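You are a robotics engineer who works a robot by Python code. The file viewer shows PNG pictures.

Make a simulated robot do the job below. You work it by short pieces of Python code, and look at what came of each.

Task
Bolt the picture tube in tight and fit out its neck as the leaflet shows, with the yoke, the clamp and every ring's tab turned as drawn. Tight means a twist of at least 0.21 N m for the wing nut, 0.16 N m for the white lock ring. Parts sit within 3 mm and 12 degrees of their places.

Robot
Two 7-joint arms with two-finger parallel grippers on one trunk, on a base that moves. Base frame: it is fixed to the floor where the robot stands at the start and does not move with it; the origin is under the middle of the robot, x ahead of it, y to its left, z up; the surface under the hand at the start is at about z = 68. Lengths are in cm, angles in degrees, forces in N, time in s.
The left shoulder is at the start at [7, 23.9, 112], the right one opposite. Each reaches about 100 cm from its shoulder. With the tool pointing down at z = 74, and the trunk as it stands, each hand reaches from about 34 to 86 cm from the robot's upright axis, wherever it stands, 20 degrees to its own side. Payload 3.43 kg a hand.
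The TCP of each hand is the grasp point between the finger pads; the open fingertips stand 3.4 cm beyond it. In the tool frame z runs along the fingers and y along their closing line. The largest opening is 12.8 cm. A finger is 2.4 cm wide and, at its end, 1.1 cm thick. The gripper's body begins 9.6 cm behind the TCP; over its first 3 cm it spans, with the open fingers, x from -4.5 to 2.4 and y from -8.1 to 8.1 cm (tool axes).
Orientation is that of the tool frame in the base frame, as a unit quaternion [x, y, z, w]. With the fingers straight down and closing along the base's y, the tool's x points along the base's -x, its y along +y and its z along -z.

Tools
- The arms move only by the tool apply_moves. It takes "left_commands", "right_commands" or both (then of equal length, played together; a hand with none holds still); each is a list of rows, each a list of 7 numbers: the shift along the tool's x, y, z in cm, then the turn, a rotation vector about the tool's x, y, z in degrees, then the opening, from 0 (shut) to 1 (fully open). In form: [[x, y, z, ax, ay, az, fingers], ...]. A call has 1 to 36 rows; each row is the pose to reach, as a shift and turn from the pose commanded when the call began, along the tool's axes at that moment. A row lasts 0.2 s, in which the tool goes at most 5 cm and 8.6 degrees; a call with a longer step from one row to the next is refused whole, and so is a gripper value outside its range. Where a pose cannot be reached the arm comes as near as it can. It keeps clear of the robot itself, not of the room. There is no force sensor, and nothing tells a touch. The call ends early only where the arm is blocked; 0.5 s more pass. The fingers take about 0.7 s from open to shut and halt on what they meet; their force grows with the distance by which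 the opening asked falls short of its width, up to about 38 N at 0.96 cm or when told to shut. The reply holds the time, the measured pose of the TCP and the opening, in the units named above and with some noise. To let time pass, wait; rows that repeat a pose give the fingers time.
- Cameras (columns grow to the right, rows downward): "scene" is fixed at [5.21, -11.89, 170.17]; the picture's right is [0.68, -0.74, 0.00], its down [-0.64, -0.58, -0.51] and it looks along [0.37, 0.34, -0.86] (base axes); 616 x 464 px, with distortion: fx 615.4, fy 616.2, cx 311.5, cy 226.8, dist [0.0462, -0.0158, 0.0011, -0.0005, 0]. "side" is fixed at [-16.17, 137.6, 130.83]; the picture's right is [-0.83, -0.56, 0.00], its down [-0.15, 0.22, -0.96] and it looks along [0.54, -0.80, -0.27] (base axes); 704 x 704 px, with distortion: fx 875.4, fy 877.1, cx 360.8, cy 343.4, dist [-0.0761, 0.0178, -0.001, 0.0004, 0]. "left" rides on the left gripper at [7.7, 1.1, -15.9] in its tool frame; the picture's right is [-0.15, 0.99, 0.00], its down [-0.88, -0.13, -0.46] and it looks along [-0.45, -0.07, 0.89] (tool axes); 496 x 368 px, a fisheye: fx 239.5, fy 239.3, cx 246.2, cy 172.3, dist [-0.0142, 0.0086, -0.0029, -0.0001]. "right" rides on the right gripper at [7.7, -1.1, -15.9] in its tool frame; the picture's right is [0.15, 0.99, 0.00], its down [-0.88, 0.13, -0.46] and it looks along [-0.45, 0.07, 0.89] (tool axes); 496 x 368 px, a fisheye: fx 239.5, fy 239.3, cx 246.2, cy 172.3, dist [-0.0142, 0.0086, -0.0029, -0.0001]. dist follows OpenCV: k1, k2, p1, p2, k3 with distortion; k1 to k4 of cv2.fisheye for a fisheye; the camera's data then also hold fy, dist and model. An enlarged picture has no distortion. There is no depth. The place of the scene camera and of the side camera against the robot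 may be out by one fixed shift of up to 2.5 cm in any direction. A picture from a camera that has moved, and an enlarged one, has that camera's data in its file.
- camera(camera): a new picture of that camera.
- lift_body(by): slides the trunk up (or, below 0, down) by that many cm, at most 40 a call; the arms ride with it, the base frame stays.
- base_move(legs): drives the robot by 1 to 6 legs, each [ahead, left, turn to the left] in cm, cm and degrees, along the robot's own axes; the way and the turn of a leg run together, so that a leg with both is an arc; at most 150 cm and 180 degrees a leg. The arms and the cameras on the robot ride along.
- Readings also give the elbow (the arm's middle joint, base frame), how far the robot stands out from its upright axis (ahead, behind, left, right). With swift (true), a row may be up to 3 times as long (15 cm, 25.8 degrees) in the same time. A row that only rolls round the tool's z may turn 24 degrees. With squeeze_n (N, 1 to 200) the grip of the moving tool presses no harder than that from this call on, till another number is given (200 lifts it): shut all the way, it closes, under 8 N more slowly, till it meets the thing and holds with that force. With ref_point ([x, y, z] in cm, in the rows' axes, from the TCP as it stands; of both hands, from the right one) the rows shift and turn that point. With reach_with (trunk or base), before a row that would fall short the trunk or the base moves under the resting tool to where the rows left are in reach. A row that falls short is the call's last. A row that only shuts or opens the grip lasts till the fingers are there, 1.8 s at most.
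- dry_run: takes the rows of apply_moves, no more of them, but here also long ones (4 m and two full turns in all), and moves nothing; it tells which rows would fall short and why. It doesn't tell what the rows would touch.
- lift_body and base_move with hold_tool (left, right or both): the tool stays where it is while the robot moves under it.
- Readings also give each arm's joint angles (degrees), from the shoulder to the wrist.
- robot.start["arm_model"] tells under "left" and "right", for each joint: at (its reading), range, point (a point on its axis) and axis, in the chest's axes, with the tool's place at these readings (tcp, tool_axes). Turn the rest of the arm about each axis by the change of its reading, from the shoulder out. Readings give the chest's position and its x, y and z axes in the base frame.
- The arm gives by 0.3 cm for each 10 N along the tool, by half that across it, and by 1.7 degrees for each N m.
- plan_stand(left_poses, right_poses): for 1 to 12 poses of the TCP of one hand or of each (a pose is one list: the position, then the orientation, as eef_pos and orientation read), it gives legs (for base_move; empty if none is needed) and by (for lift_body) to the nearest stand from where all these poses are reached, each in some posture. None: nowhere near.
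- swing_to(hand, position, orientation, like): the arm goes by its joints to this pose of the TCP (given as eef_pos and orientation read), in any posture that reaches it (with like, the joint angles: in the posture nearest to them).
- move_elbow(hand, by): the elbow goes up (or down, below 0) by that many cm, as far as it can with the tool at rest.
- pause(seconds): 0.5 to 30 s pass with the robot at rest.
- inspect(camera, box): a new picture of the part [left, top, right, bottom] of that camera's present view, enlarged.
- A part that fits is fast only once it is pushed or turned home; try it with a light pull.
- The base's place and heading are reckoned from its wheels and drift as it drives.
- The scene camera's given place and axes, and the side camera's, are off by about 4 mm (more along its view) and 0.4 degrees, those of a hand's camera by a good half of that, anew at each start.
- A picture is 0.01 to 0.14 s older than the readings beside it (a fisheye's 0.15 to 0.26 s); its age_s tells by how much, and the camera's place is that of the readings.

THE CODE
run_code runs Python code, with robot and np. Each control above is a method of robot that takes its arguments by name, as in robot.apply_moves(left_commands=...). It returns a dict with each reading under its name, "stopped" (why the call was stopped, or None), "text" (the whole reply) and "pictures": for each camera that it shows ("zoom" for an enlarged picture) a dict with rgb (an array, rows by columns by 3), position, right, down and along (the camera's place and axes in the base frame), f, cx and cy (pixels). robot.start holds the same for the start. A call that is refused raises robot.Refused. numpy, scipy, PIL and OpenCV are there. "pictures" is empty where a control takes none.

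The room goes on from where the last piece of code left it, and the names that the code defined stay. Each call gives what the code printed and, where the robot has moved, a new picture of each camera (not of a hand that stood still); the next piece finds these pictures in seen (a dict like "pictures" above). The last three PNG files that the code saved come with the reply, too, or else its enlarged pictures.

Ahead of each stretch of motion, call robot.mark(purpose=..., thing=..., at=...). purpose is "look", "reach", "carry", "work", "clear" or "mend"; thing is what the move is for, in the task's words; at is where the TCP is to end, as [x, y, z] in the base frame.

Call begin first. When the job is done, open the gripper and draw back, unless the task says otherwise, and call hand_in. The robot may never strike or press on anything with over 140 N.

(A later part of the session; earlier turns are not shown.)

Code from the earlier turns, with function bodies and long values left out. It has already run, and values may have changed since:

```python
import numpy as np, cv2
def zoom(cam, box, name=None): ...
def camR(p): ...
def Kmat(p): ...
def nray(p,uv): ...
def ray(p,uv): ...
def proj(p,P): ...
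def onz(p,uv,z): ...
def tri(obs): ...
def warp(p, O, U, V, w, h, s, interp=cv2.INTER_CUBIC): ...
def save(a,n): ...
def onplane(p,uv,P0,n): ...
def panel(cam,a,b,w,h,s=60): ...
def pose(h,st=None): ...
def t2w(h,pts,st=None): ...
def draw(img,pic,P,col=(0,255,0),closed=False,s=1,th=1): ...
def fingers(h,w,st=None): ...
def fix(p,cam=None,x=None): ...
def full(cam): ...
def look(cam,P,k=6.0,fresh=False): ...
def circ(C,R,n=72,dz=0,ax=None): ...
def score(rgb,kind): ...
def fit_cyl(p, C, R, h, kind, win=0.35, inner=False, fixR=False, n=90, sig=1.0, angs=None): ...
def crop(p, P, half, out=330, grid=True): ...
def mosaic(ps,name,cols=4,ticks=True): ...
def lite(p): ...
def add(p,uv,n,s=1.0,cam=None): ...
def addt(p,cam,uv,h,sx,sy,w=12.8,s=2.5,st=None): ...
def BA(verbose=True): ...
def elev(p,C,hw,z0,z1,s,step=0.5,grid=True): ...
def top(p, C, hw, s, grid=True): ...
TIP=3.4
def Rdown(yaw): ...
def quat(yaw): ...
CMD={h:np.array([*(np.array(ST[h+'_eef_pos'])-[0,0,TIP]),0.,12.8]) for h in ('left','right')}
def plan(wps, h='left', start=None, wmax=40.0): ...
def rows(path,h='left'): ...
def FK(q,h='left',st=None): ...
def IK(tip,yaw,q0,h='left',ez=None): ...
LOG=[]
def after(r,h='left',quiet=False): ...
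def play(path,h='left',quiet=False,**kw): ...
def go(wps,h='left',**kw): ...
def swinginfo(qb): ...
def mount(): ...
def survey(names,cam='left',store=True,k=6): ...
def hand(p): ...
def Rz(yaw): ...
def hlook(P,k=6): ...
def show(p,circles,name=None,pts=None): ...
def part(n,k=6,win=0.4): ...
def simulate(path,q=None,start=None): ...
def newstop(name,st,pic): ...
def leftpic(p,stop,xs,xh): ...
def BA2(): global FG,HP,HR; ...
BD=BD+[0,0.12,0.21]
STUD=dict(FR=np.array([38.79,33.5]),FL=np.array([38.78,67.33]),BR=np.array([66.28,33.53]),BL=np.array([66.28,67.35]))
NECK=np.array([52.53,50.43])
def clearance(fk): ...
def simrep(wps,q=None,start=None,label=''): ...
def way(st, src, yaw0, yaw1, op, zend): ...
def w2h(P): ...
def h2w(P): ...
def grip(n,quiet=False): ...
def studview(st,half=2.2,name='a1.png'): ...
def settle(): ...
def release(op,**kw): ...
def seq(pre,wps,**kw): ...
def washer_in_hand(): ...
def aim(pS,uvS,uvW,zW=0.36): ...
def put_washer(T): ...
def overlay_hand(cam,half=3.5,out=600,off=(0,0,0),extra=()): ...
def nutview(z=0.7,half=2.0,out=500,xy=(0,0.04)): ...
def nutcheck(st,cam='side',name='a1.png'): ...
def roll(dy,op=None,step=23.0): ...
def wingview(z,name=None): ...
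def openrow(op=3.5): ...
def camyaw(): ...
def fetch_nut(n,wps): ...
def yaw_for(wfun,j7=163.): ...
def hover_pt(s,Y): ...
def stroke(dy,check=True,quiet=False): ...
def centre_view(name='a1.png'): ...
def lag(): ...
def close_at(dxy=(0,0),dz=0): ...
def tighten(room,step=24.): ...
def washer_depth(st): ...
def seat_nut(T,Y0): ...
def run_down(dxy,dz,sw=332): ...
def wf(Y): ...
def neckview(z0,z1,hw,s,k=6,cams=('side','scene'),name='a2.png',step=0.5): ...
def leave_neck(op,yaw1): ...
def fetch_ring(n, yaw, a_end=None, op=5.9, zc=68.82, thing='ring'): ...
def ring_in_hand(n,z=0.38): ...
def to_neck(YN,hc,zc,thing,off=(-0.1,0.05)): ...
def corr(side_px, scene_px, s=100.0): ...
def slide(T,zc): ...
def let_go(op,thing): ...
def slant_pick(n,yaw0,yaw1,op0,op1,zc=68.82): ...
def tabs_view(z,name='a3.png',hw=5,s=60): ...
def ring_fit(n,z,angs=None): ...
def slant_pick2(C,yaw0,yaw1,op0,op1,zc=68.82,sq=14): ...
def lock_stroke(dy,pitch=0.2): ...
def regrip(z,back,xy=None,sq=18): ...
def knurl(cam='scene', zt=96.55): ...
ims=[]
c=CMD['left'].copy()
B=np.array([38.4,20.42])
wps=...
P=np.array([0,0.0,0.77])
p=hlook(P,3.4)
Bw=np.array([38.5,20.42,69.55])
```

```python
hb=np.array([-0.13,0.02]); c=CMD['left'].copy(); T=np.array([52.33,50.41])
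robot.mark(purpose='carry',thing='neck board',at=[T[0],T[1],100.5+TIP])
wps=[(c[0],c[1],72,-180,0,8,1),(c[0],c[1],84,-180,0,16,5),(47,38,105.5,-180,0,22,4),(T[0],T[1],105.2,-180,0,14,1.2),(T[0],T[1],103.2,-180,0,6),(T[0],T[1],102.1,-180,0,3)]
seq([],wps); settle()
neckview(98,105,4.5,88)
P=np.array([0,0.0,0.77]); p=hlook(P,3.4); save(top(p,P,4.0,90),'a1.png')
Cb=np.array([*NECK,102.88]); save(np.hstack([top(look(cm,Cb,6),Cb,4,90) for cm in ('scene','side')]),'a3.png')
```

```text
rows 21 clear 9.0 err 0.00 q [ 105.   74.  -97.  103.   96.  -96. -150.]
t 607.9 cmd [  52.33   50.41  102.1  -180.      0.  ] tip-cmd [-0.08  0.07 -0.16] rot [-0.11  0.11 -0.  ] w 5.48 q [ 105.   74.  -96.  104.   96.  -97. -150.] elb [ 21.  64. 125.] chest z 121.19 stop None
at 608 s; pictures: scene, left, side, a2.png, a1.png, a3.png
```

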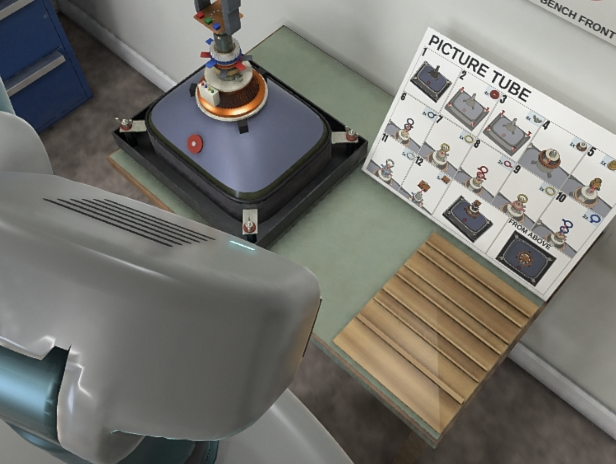

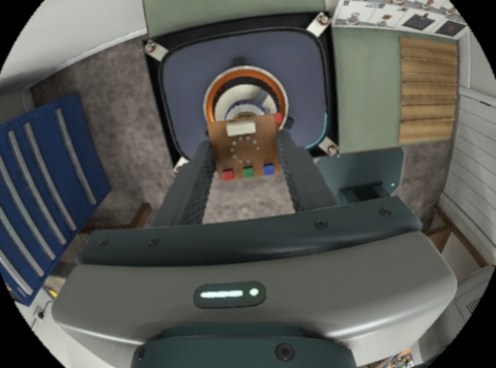

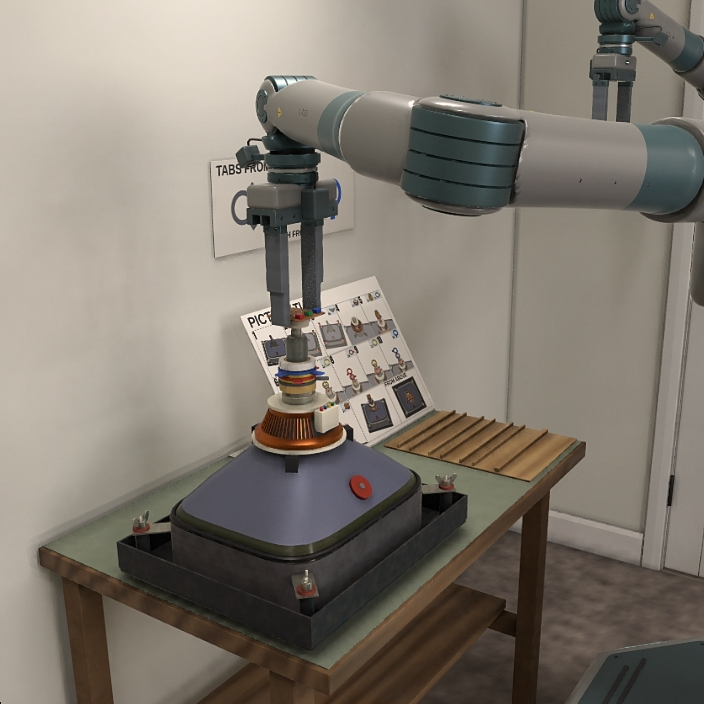

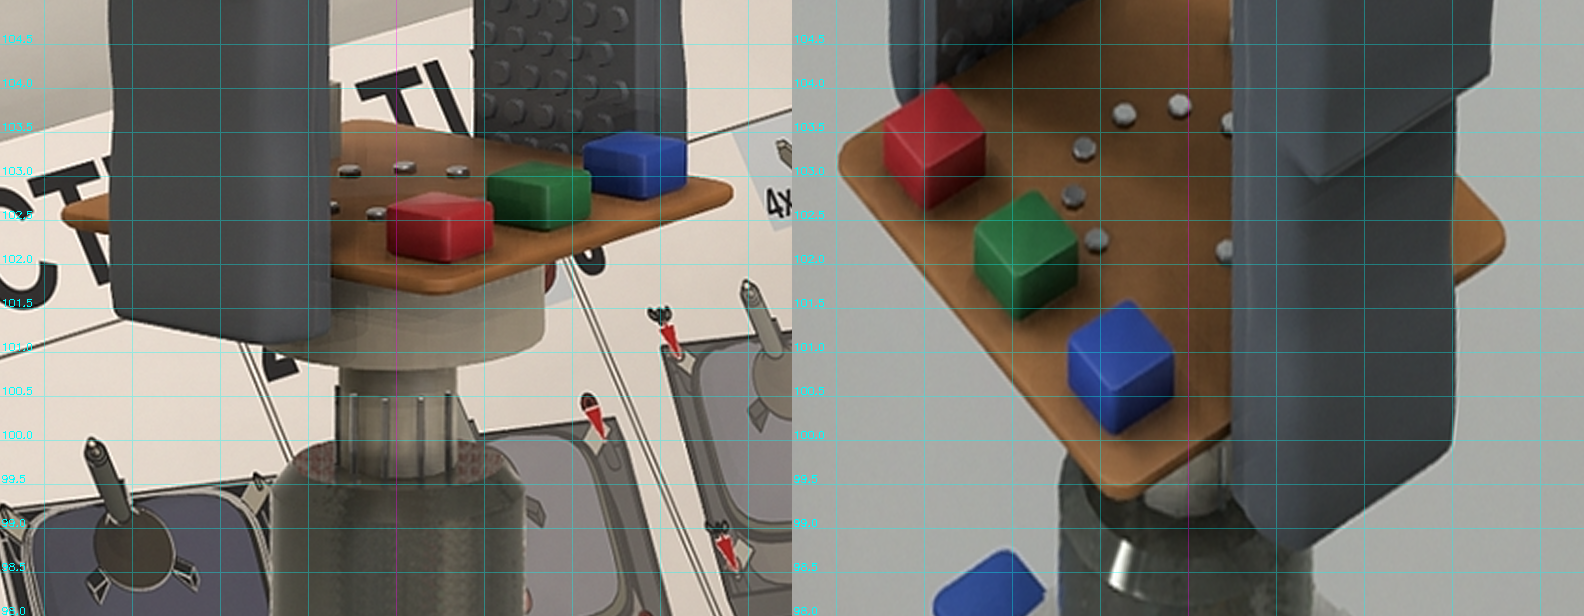

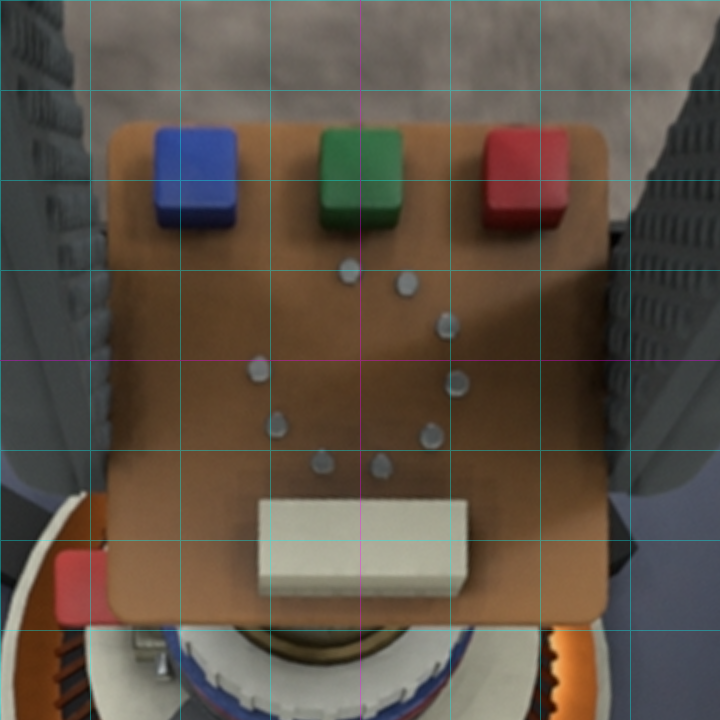

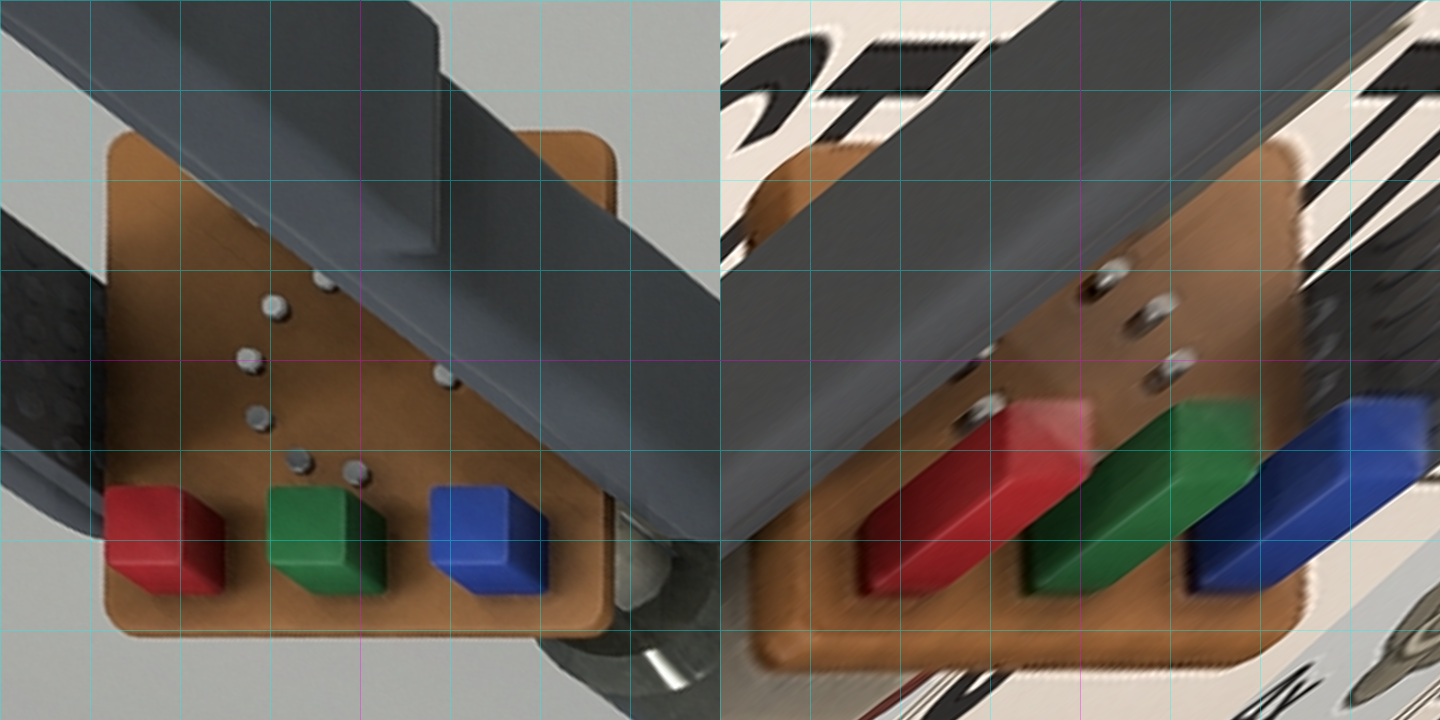

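```python
d=corr(0,-15); print(d); T=T+0.6*d; c=CMD['left'].copy()
go([(T[0],T[1],c[2]-0.05,c[3],0,0.4),(T[0],T[1],101.9,c[3],0,1.0)])
neckview(98,105,4.5,88)
```

```text
[ 0.1  -0.12]
t 609.4 cmd [  52.39   50.34  101.9  -180.      0.  ] tip-cmd [-0.15 -0.11 -0.09] rot [-0.11  0.11 -0.  ] w 5.48 q [ 105.   74.  -96.  104.   96.  -97. -150.] elb [ 21.  64. 125.] chest z 121.19 stop None
at 609 s; pictures: scene, side, a2.png
```

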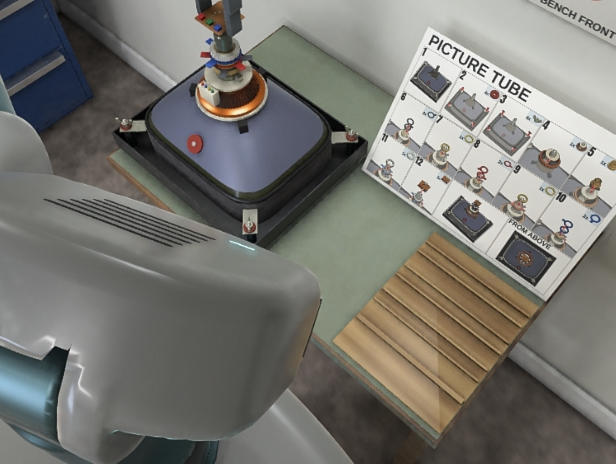

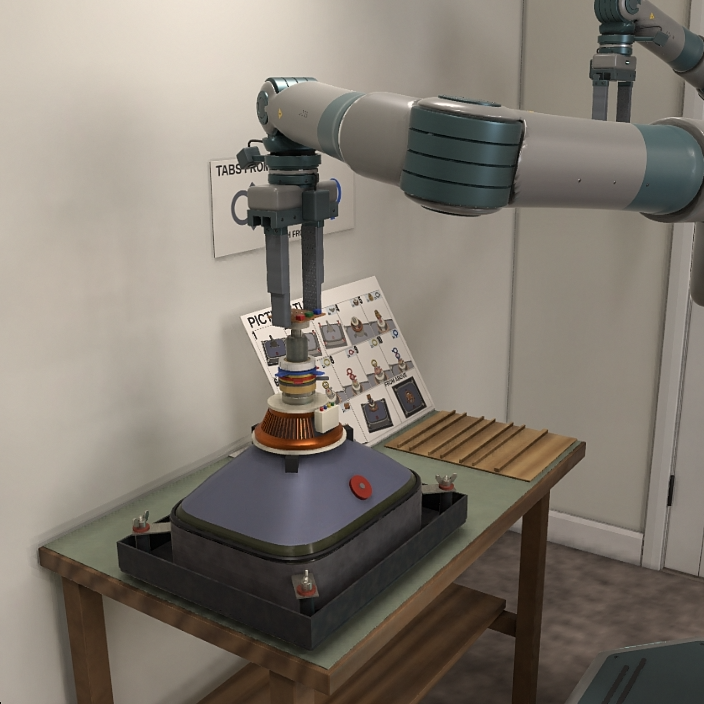

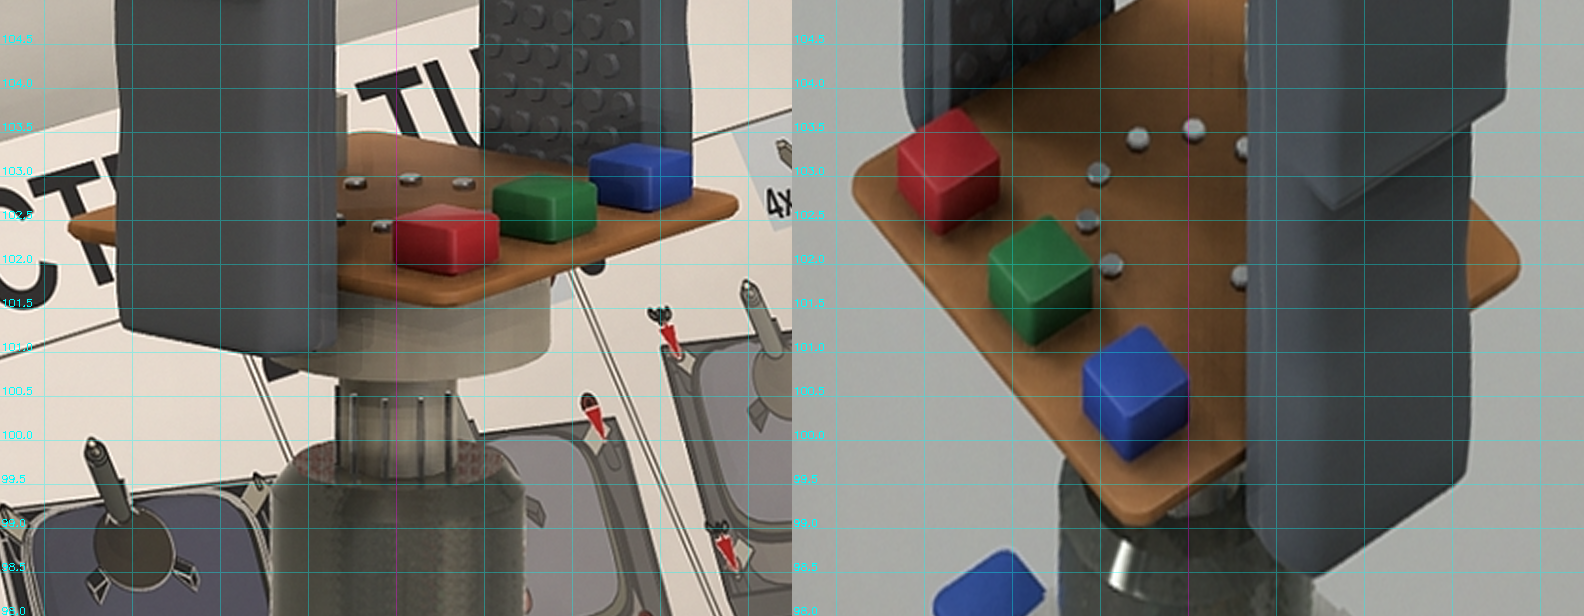

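```python
T=T+np.array([0.02,0.025]); c=CMD['left'].copy()
robot.mark(purpose='work',thing='neck board',at=[T[0],T[1],100.4+TIP])
go([(T[0],T[1],c[2]-0.08,c[3],0,0.6),(T[0],T[1],101.2,c[3],0,1.2)])
neckview(98,105,4.5,88)
```

```text
t 610.4 cmd [  52.41   50.36  101.2  -180.      0.  ] tip-cmd [-0.08 -0.06  0.16] rot [-0.11  0.23 -0.  ] w 5.48 q [ 104.   74.  -96.  104.   96.  -96. -150.] elb [ 22.  64. 125.] chest z 121.19 stop None
at 610 s; pictures: scene, left, side, a2.png
```

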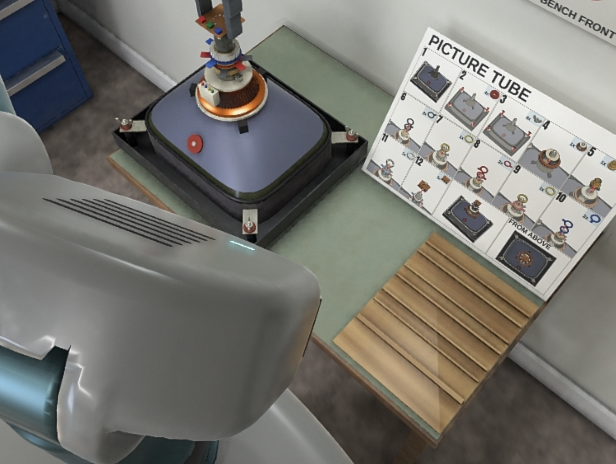

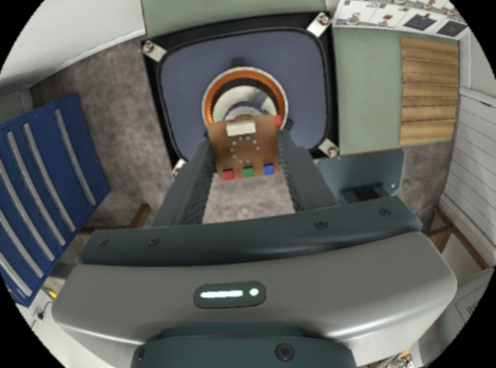

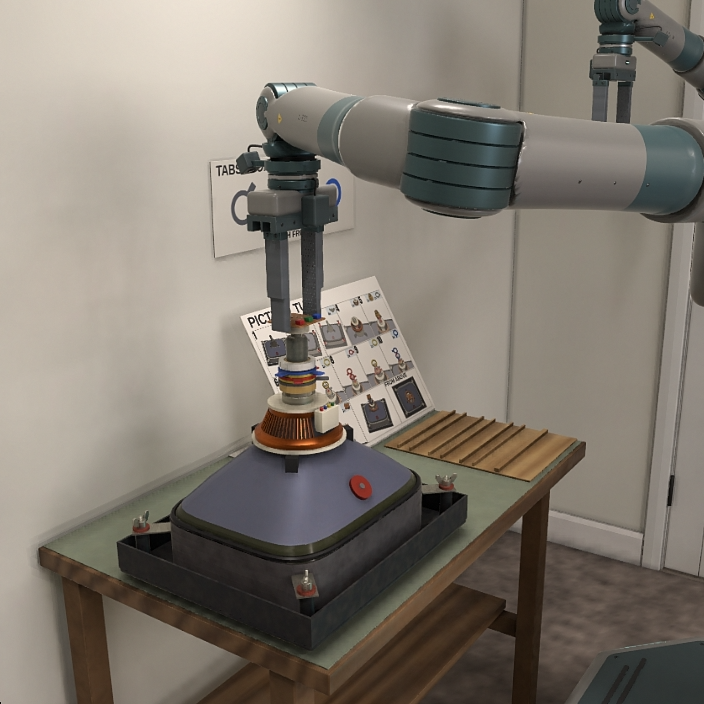

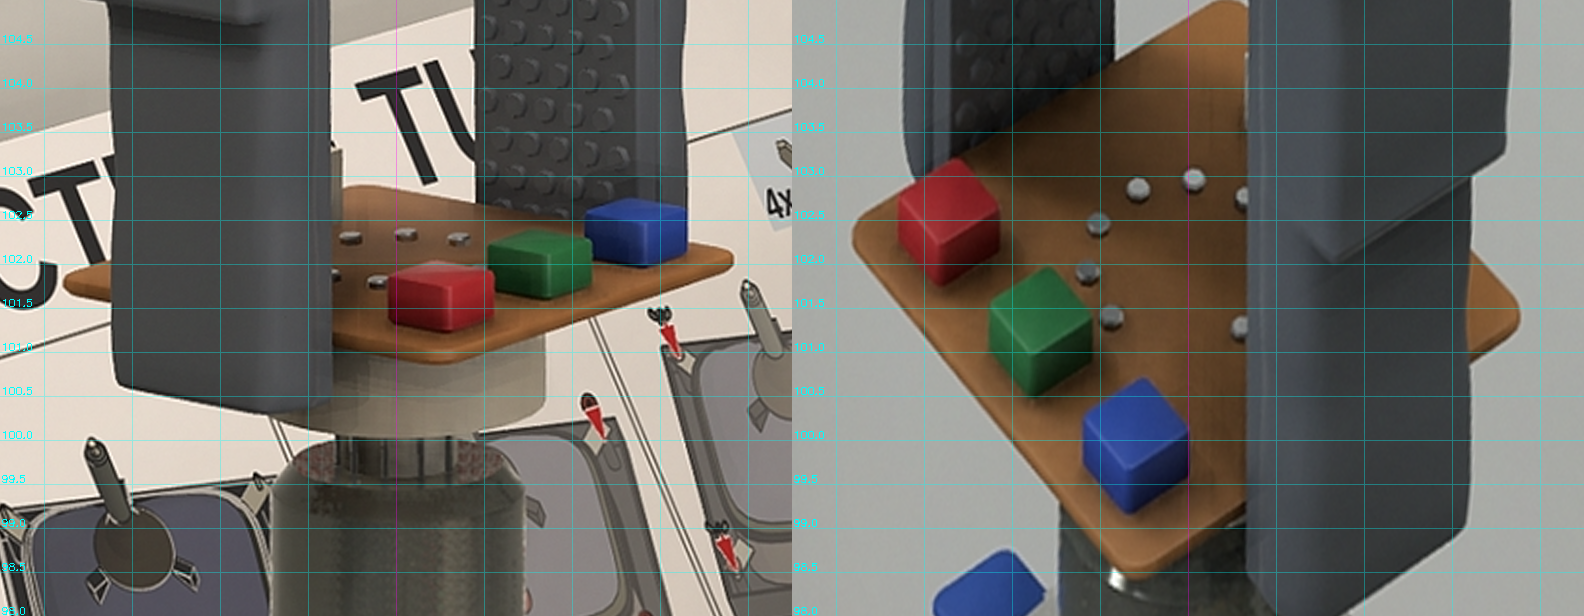

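```python
c=CMD['left'].copy(); go([(T[0],T[1],100.05,c[3],0,1.2)]); settle(); print(LOG[-1][2])
neckview(98,105,4.5,88)
```

```text
t 611.5 cmd [  52.41   50.36  100.05 -180.      0.  ] tip-cmd [ 0.05 -0.24  0.59] rot [ 0.11  0.   -0.11] w 5.48 q [ 103.   74.  -97.  104.   95.  -95. -150.] elb [ 22.  64. 124.] chest z 121.28 stop None
[ 52.46  50.12 100.64]
at 612 s; pictures: scene, left, side, a2.png
```

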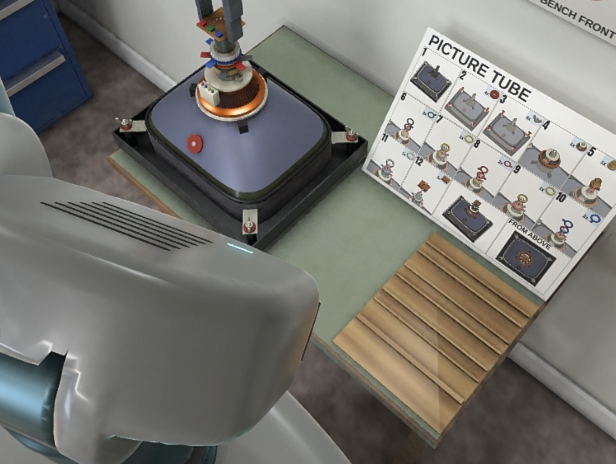

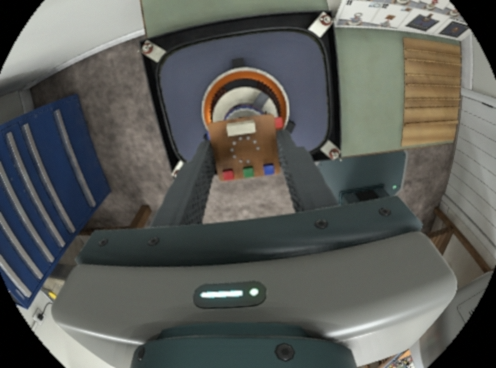

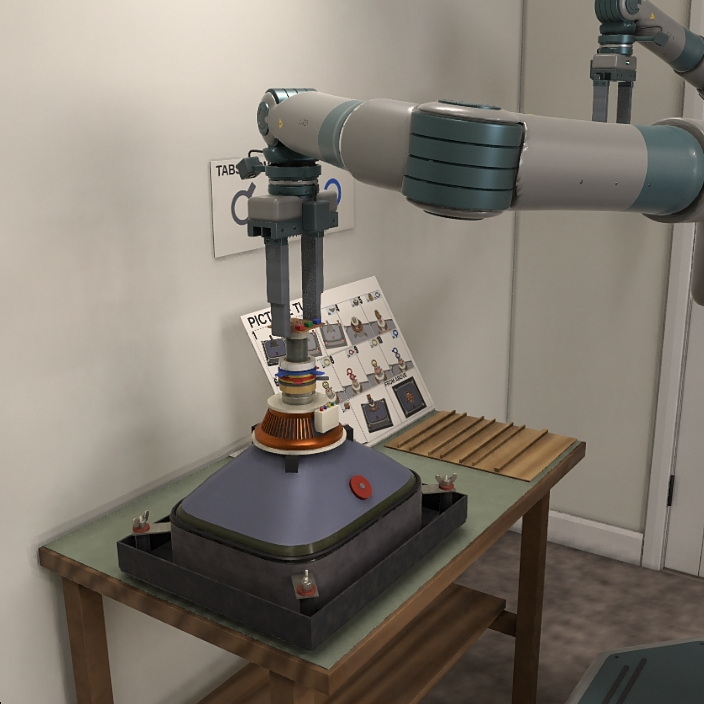

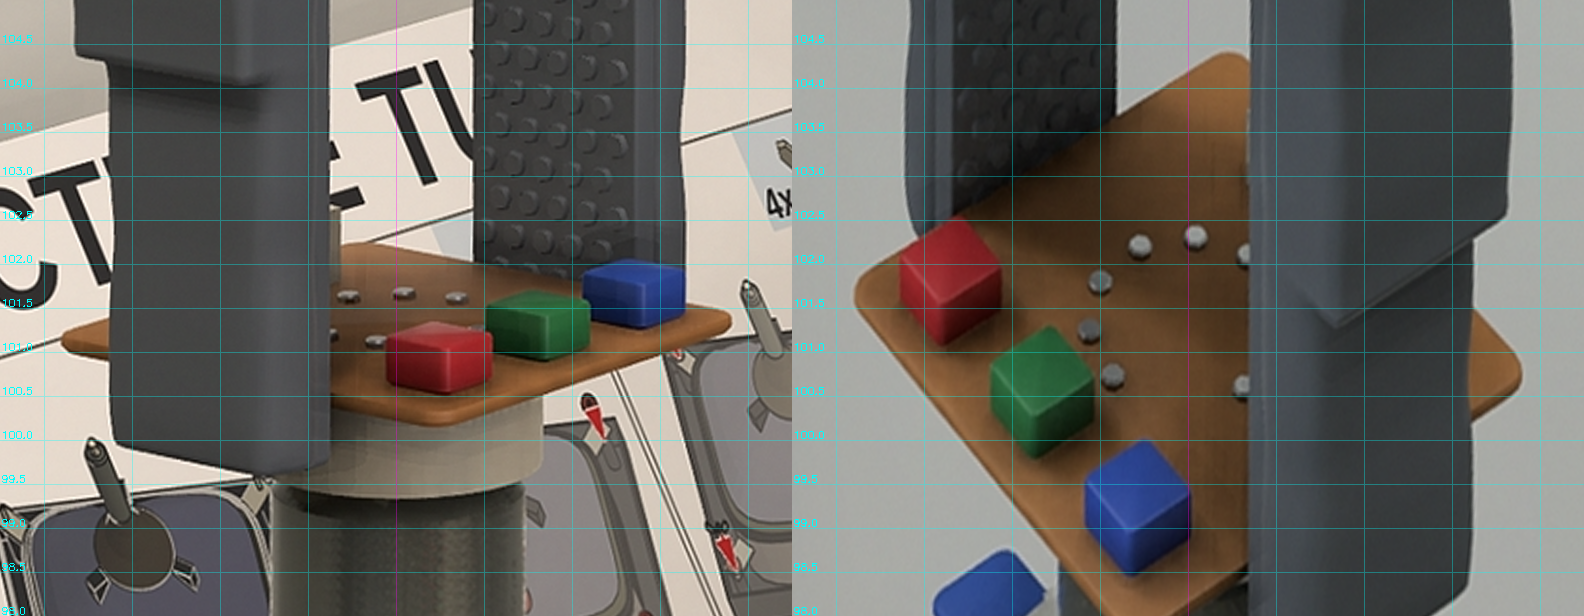

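```python
im0=neckview(98,105,4.5,88,cams=('side',))
c=CMD['left'].copy(); go([(T[0],T[1],100.8,c[3],0,1.2)]); settle(); print(LOG[-1][2])
im1=neckview(98,105,4.5,88,cams=('side',)); save(np.hstack([im0,im1]),'a2.png')
```

```text
t 613.1 cmd [  52.41   50.36  100.8  -180.      0.  ] tip-cmd [ 0.06 -0.24 -0.16] rot [-0.    0.11 -0.11] w 5.48 q [ 103.   74.  -96.  104.   95.  -95. -150.] elb [ 21.  64. 124.] chest z 121.19 stop None
[ 52.46  50.12 100.64]
at 614 s; pictures: scene, side, a2.png
```

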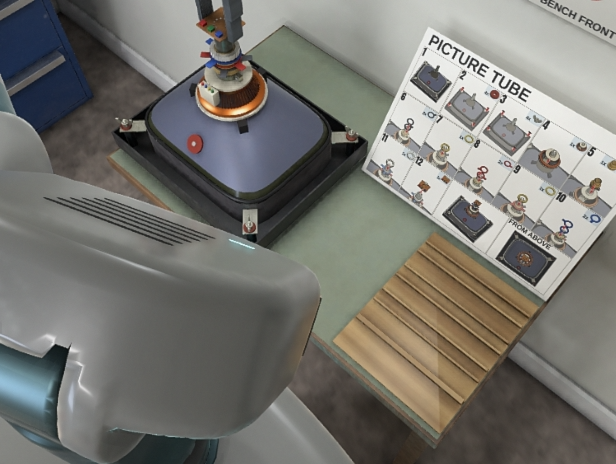

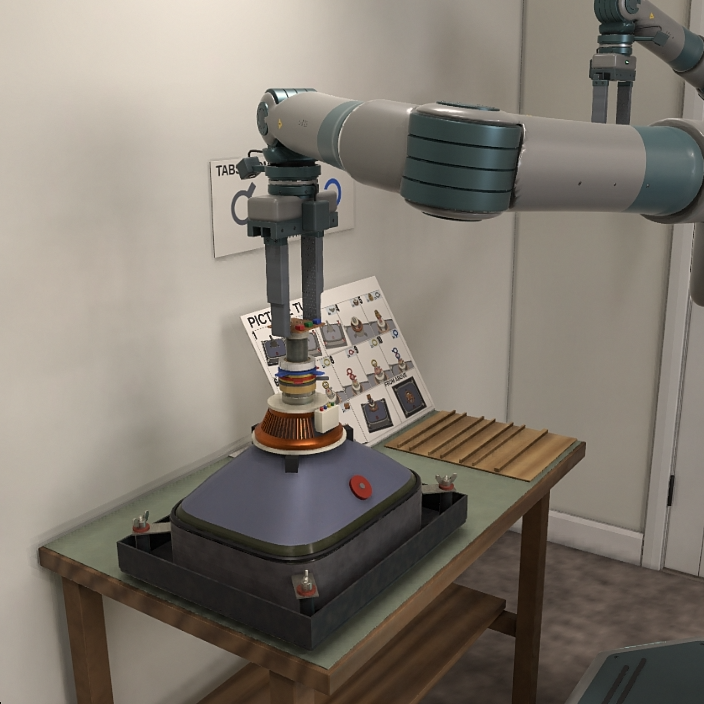

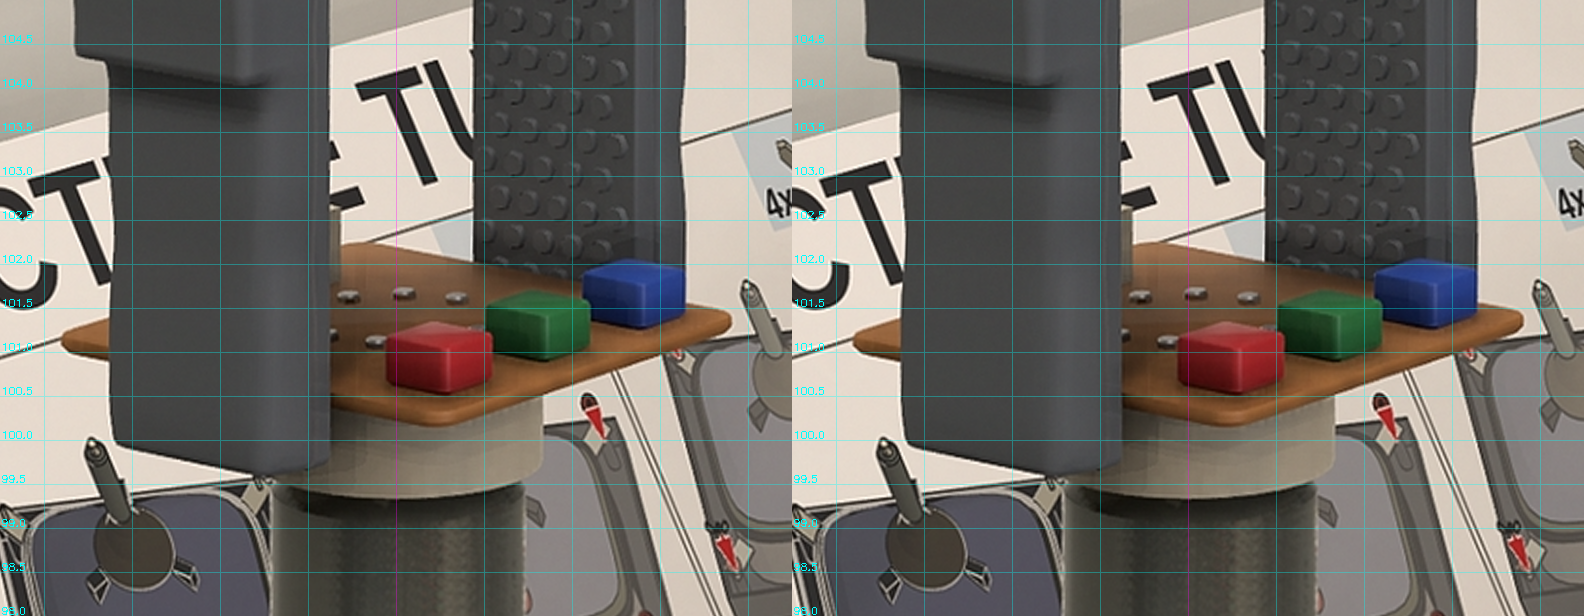

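```python
c=CMD['left'].copy(); robot.mark(purpose='clear',thing='neck board',at=[44,36,113+TIP]); c[4]=7.4; play([c],quiet=True,squeeze_n=200); print(LOG[-1][2])
wps=[(c[0],c[1],103.5,-180,7.6,8,1),(c[0],c[1],109,-180,9,16,3),(44,36,113,-180,12.8,20)]
seq([],wps); settle()
neckview(88,104,7,55,k=4)
tabs_view(94.6,hw=8,s=50)
Cn=np.array([*NECK,76.]); save(np.hstack([top(look('scene',Cn,2.0),Cn,26,15),top(look('left',Cn,1.8),Cn,26,15)]),'a1.png')
```

```text
[ 52.37  50.38 100.84]
rows 9 clear 15.7 err 0.00 q [ 116.   67.  -89.  123.  113. -105. -121.]
t 616.6 cmd [  44.    36.   113.  -180.    12.8] tip-cmd [-0.    0.    0.08] rot [ 0.   -0.11  0.23] w 12.57 q [ 117.   67.  -90.  123.  113. -105. -121.] elb [ 25.  62. 130.] chest z 121.24 stop None
at 617 s; pictures: scene, left, side, a2.png, a3.png, a1.png
```

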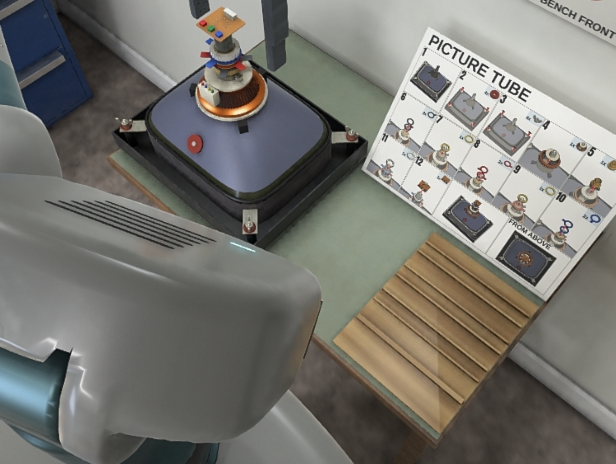

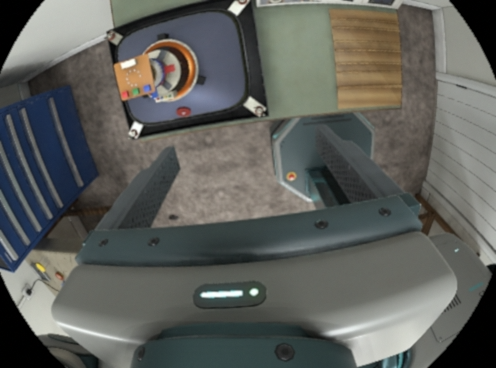

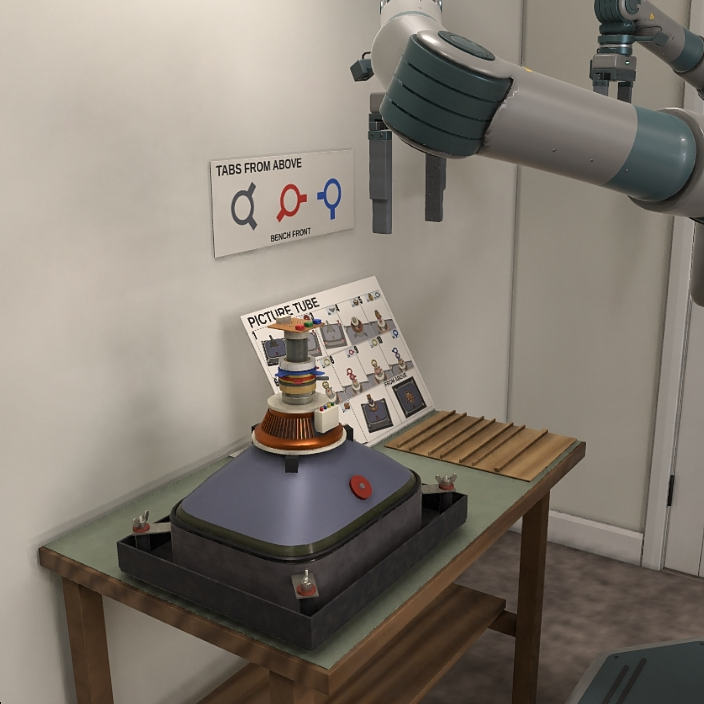

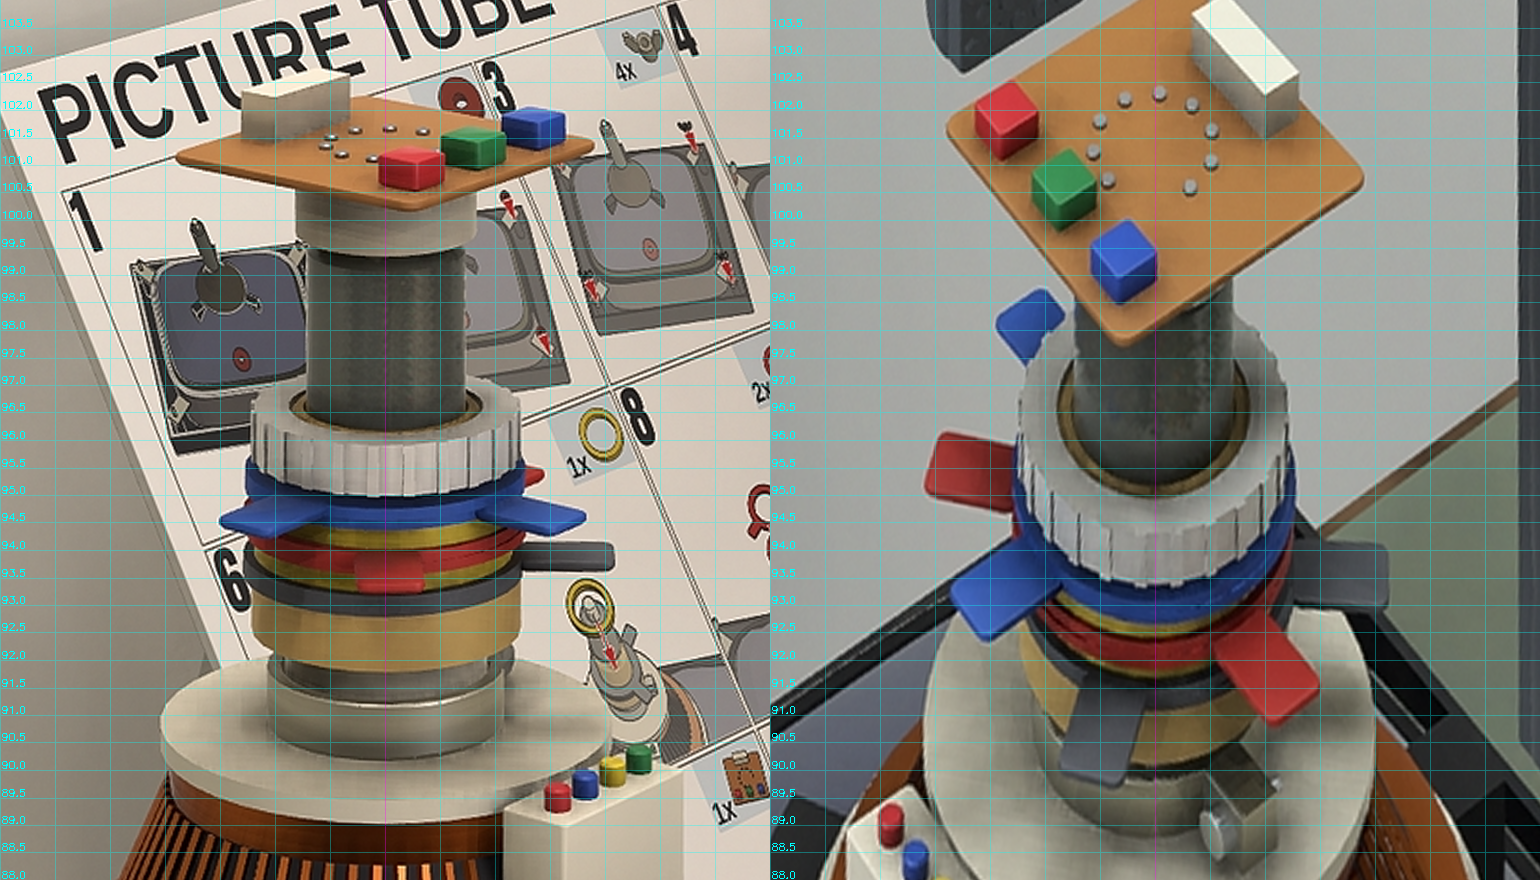

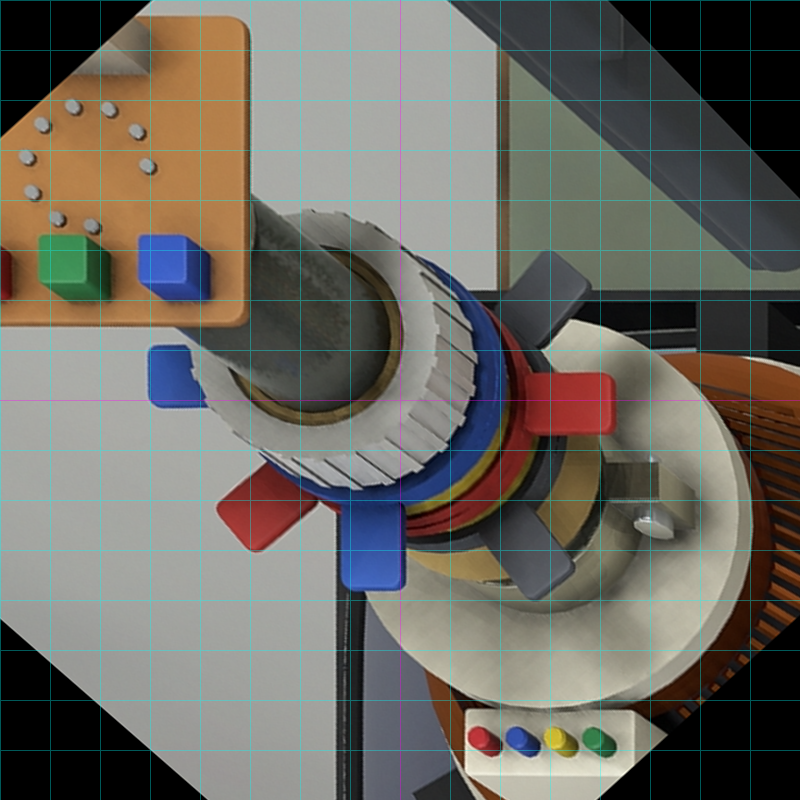

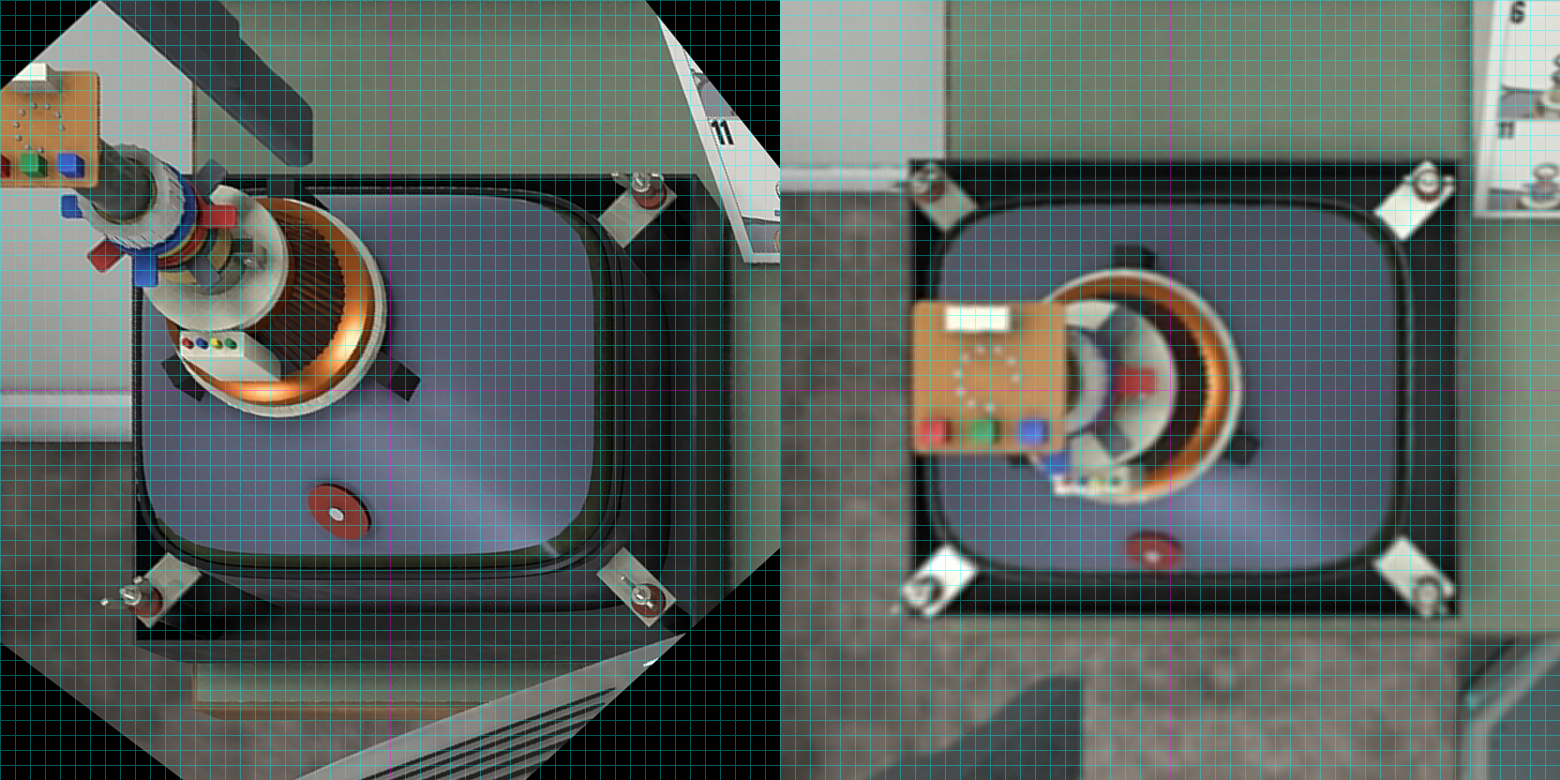

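```python
save(np.hstack([panel('scene',33.2,3.0,8.8,9.2,80),panel('scene',0.4,12.2,8.8,9.2,80)]),'a1.png')
save(panel('scene',16.5,21.0,25.5,9.4,60),'a2.png')
ims=[]
for k,Sx in (STUD.items() if isinstance(STUD,dict) else enumerate(STUD)):
    Pw=np.array([Sx[0],Sx[1],76.0]); row=[]
    for cm in ('side','scene'):
        row.append(elev(look(cm,Pw,6),Pw,3,73,79,60,1.0))
    ims.append(np.vstack(row))
save(np.hstack(ims),'a3.png')
```

```text
Traceback (most recent call last):
  File "code157", line 1, in <module>
    save(np.hstack([panel('scene',33.2,3.0,8.8,9.2,80),panel('scene',0.4,12.2,8.8,9.2,80)]),'a1.png')
                    ~~~~~^^^^^^^^^^^^^^^^^^^^^^^^^^^^^
  File "code8", line 16, in panel
    z=zoom(cam,[cs[:,0].min()-2,cs[:,1].min()-2,cs[:,0].max()+2,cs[:,1].max()+2])
  File "code2", line 3, in zoom
    r=robot.inspect(camera=cam, box=[int(b) for b in box]); z=r['pictures']['zoom']
Refused: 644 is not a number from 0 to 616
at 617 s; pictures: none, as the robot has not moved
```

```python
r=robot.inspect(camera='scene',box=[560,160,616,216]); i1=r['pictures']['zoom']['rgb']
r=robot.inspect(camera='scene',box=[440,185,496,241]); i2=r['pictures']['zoom']['rgb']
r=robot.inspect(camera='scene',box=[498,230,554,286]); i3=r['pictures']['zoom']['rgb']
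hh=min(i.shape[0] for i in (i1,i2,i3)); save(np.hstack([i[:hh] for i in (i1,i2,i3)]),'a1.png')
r=robot.inspect(camera='side',box=[205,140,360,265]); save(r['pictures']['zoom']['rgb'],'a2.png')
ims=[]
for k,Sx in (STUD.items() if isinstance(STUD,dict) else enumerate(STUD)):
    Pw=np.array([Sx[0],Sx[1],76.0]); row=[]
    for cm in ('side','scene'):
        row.append(elev(look(cm,Pw,6),Pw,3,73,79,60,1.0))
    ims.append(np.vstack(row))
save(np.hstack(ims),'a3.png')
```

```text
at 617 s; pictures: a1.png, a2.png, a3.png
```

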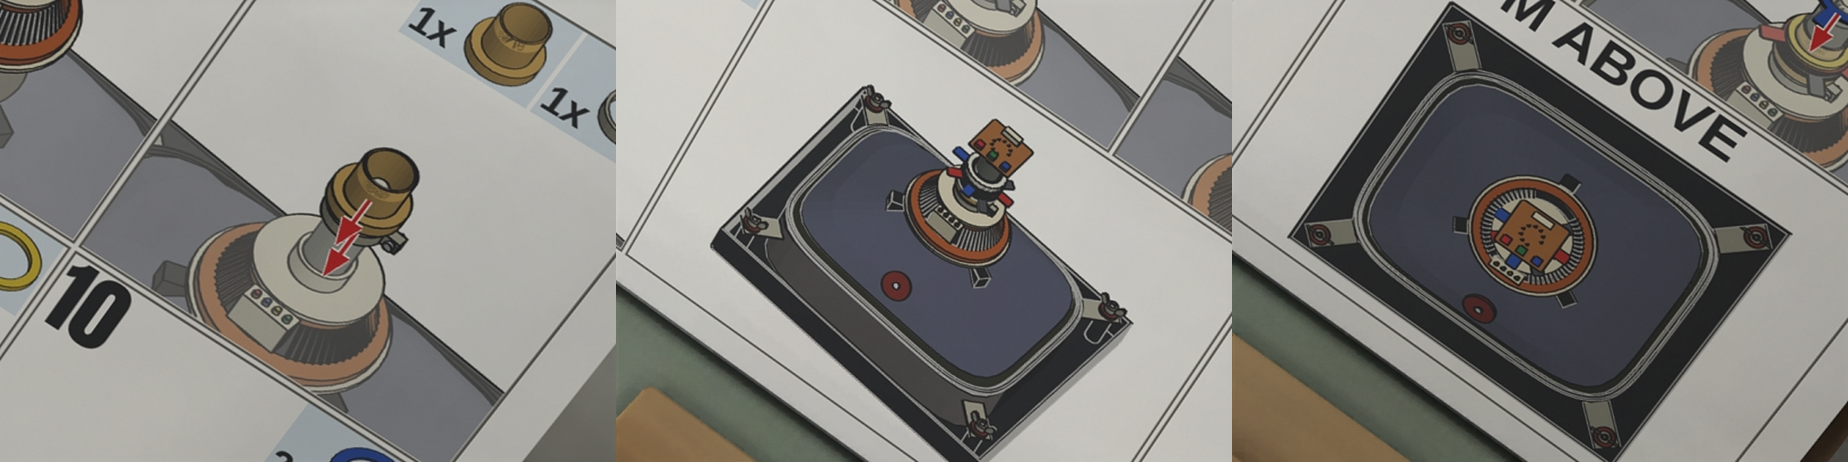

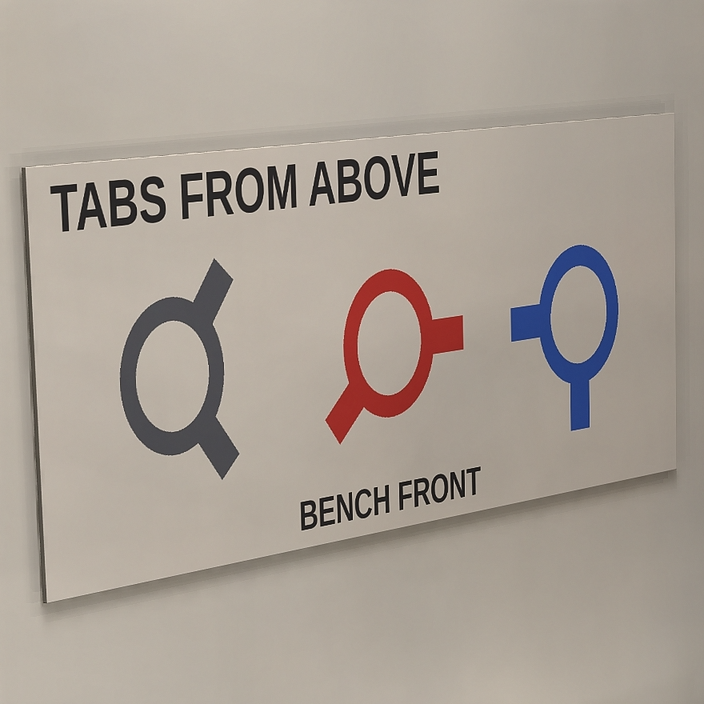

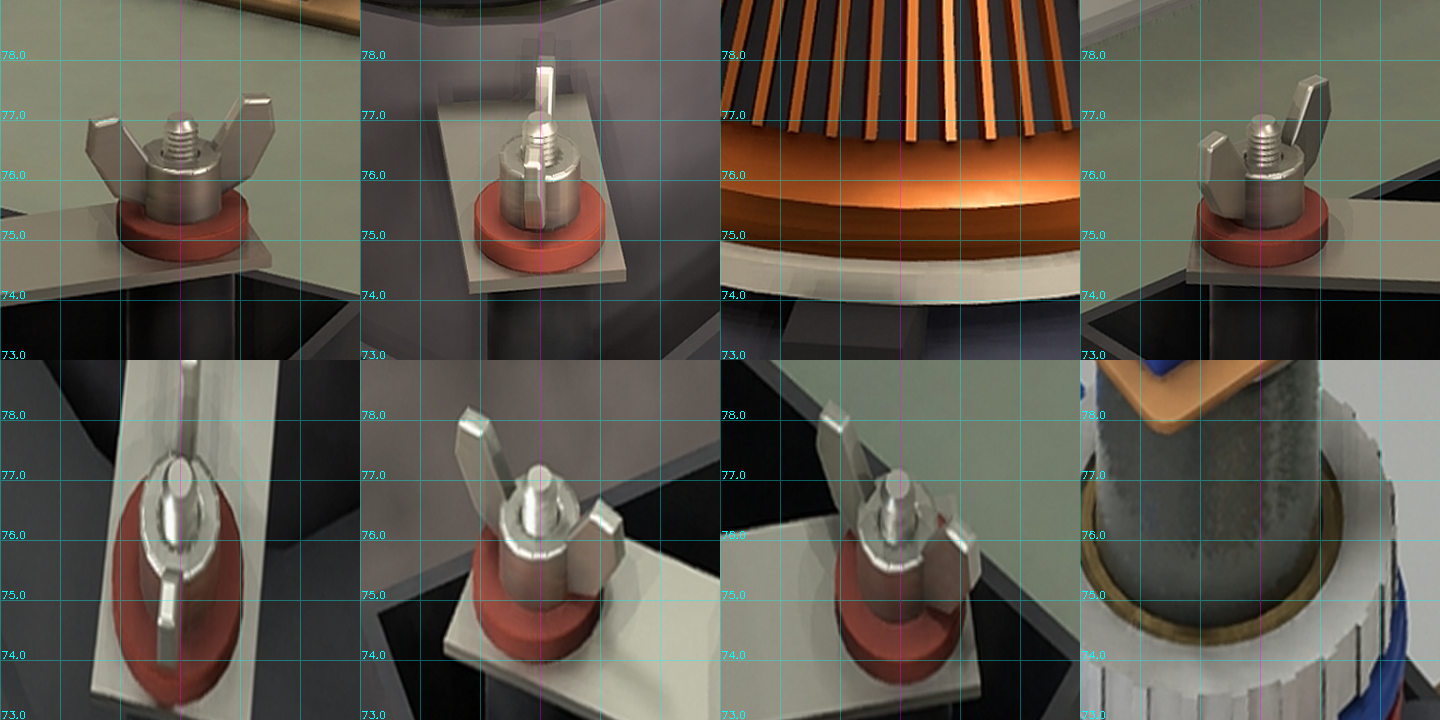

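Request:
hand_in()

```text
Handed in.
```

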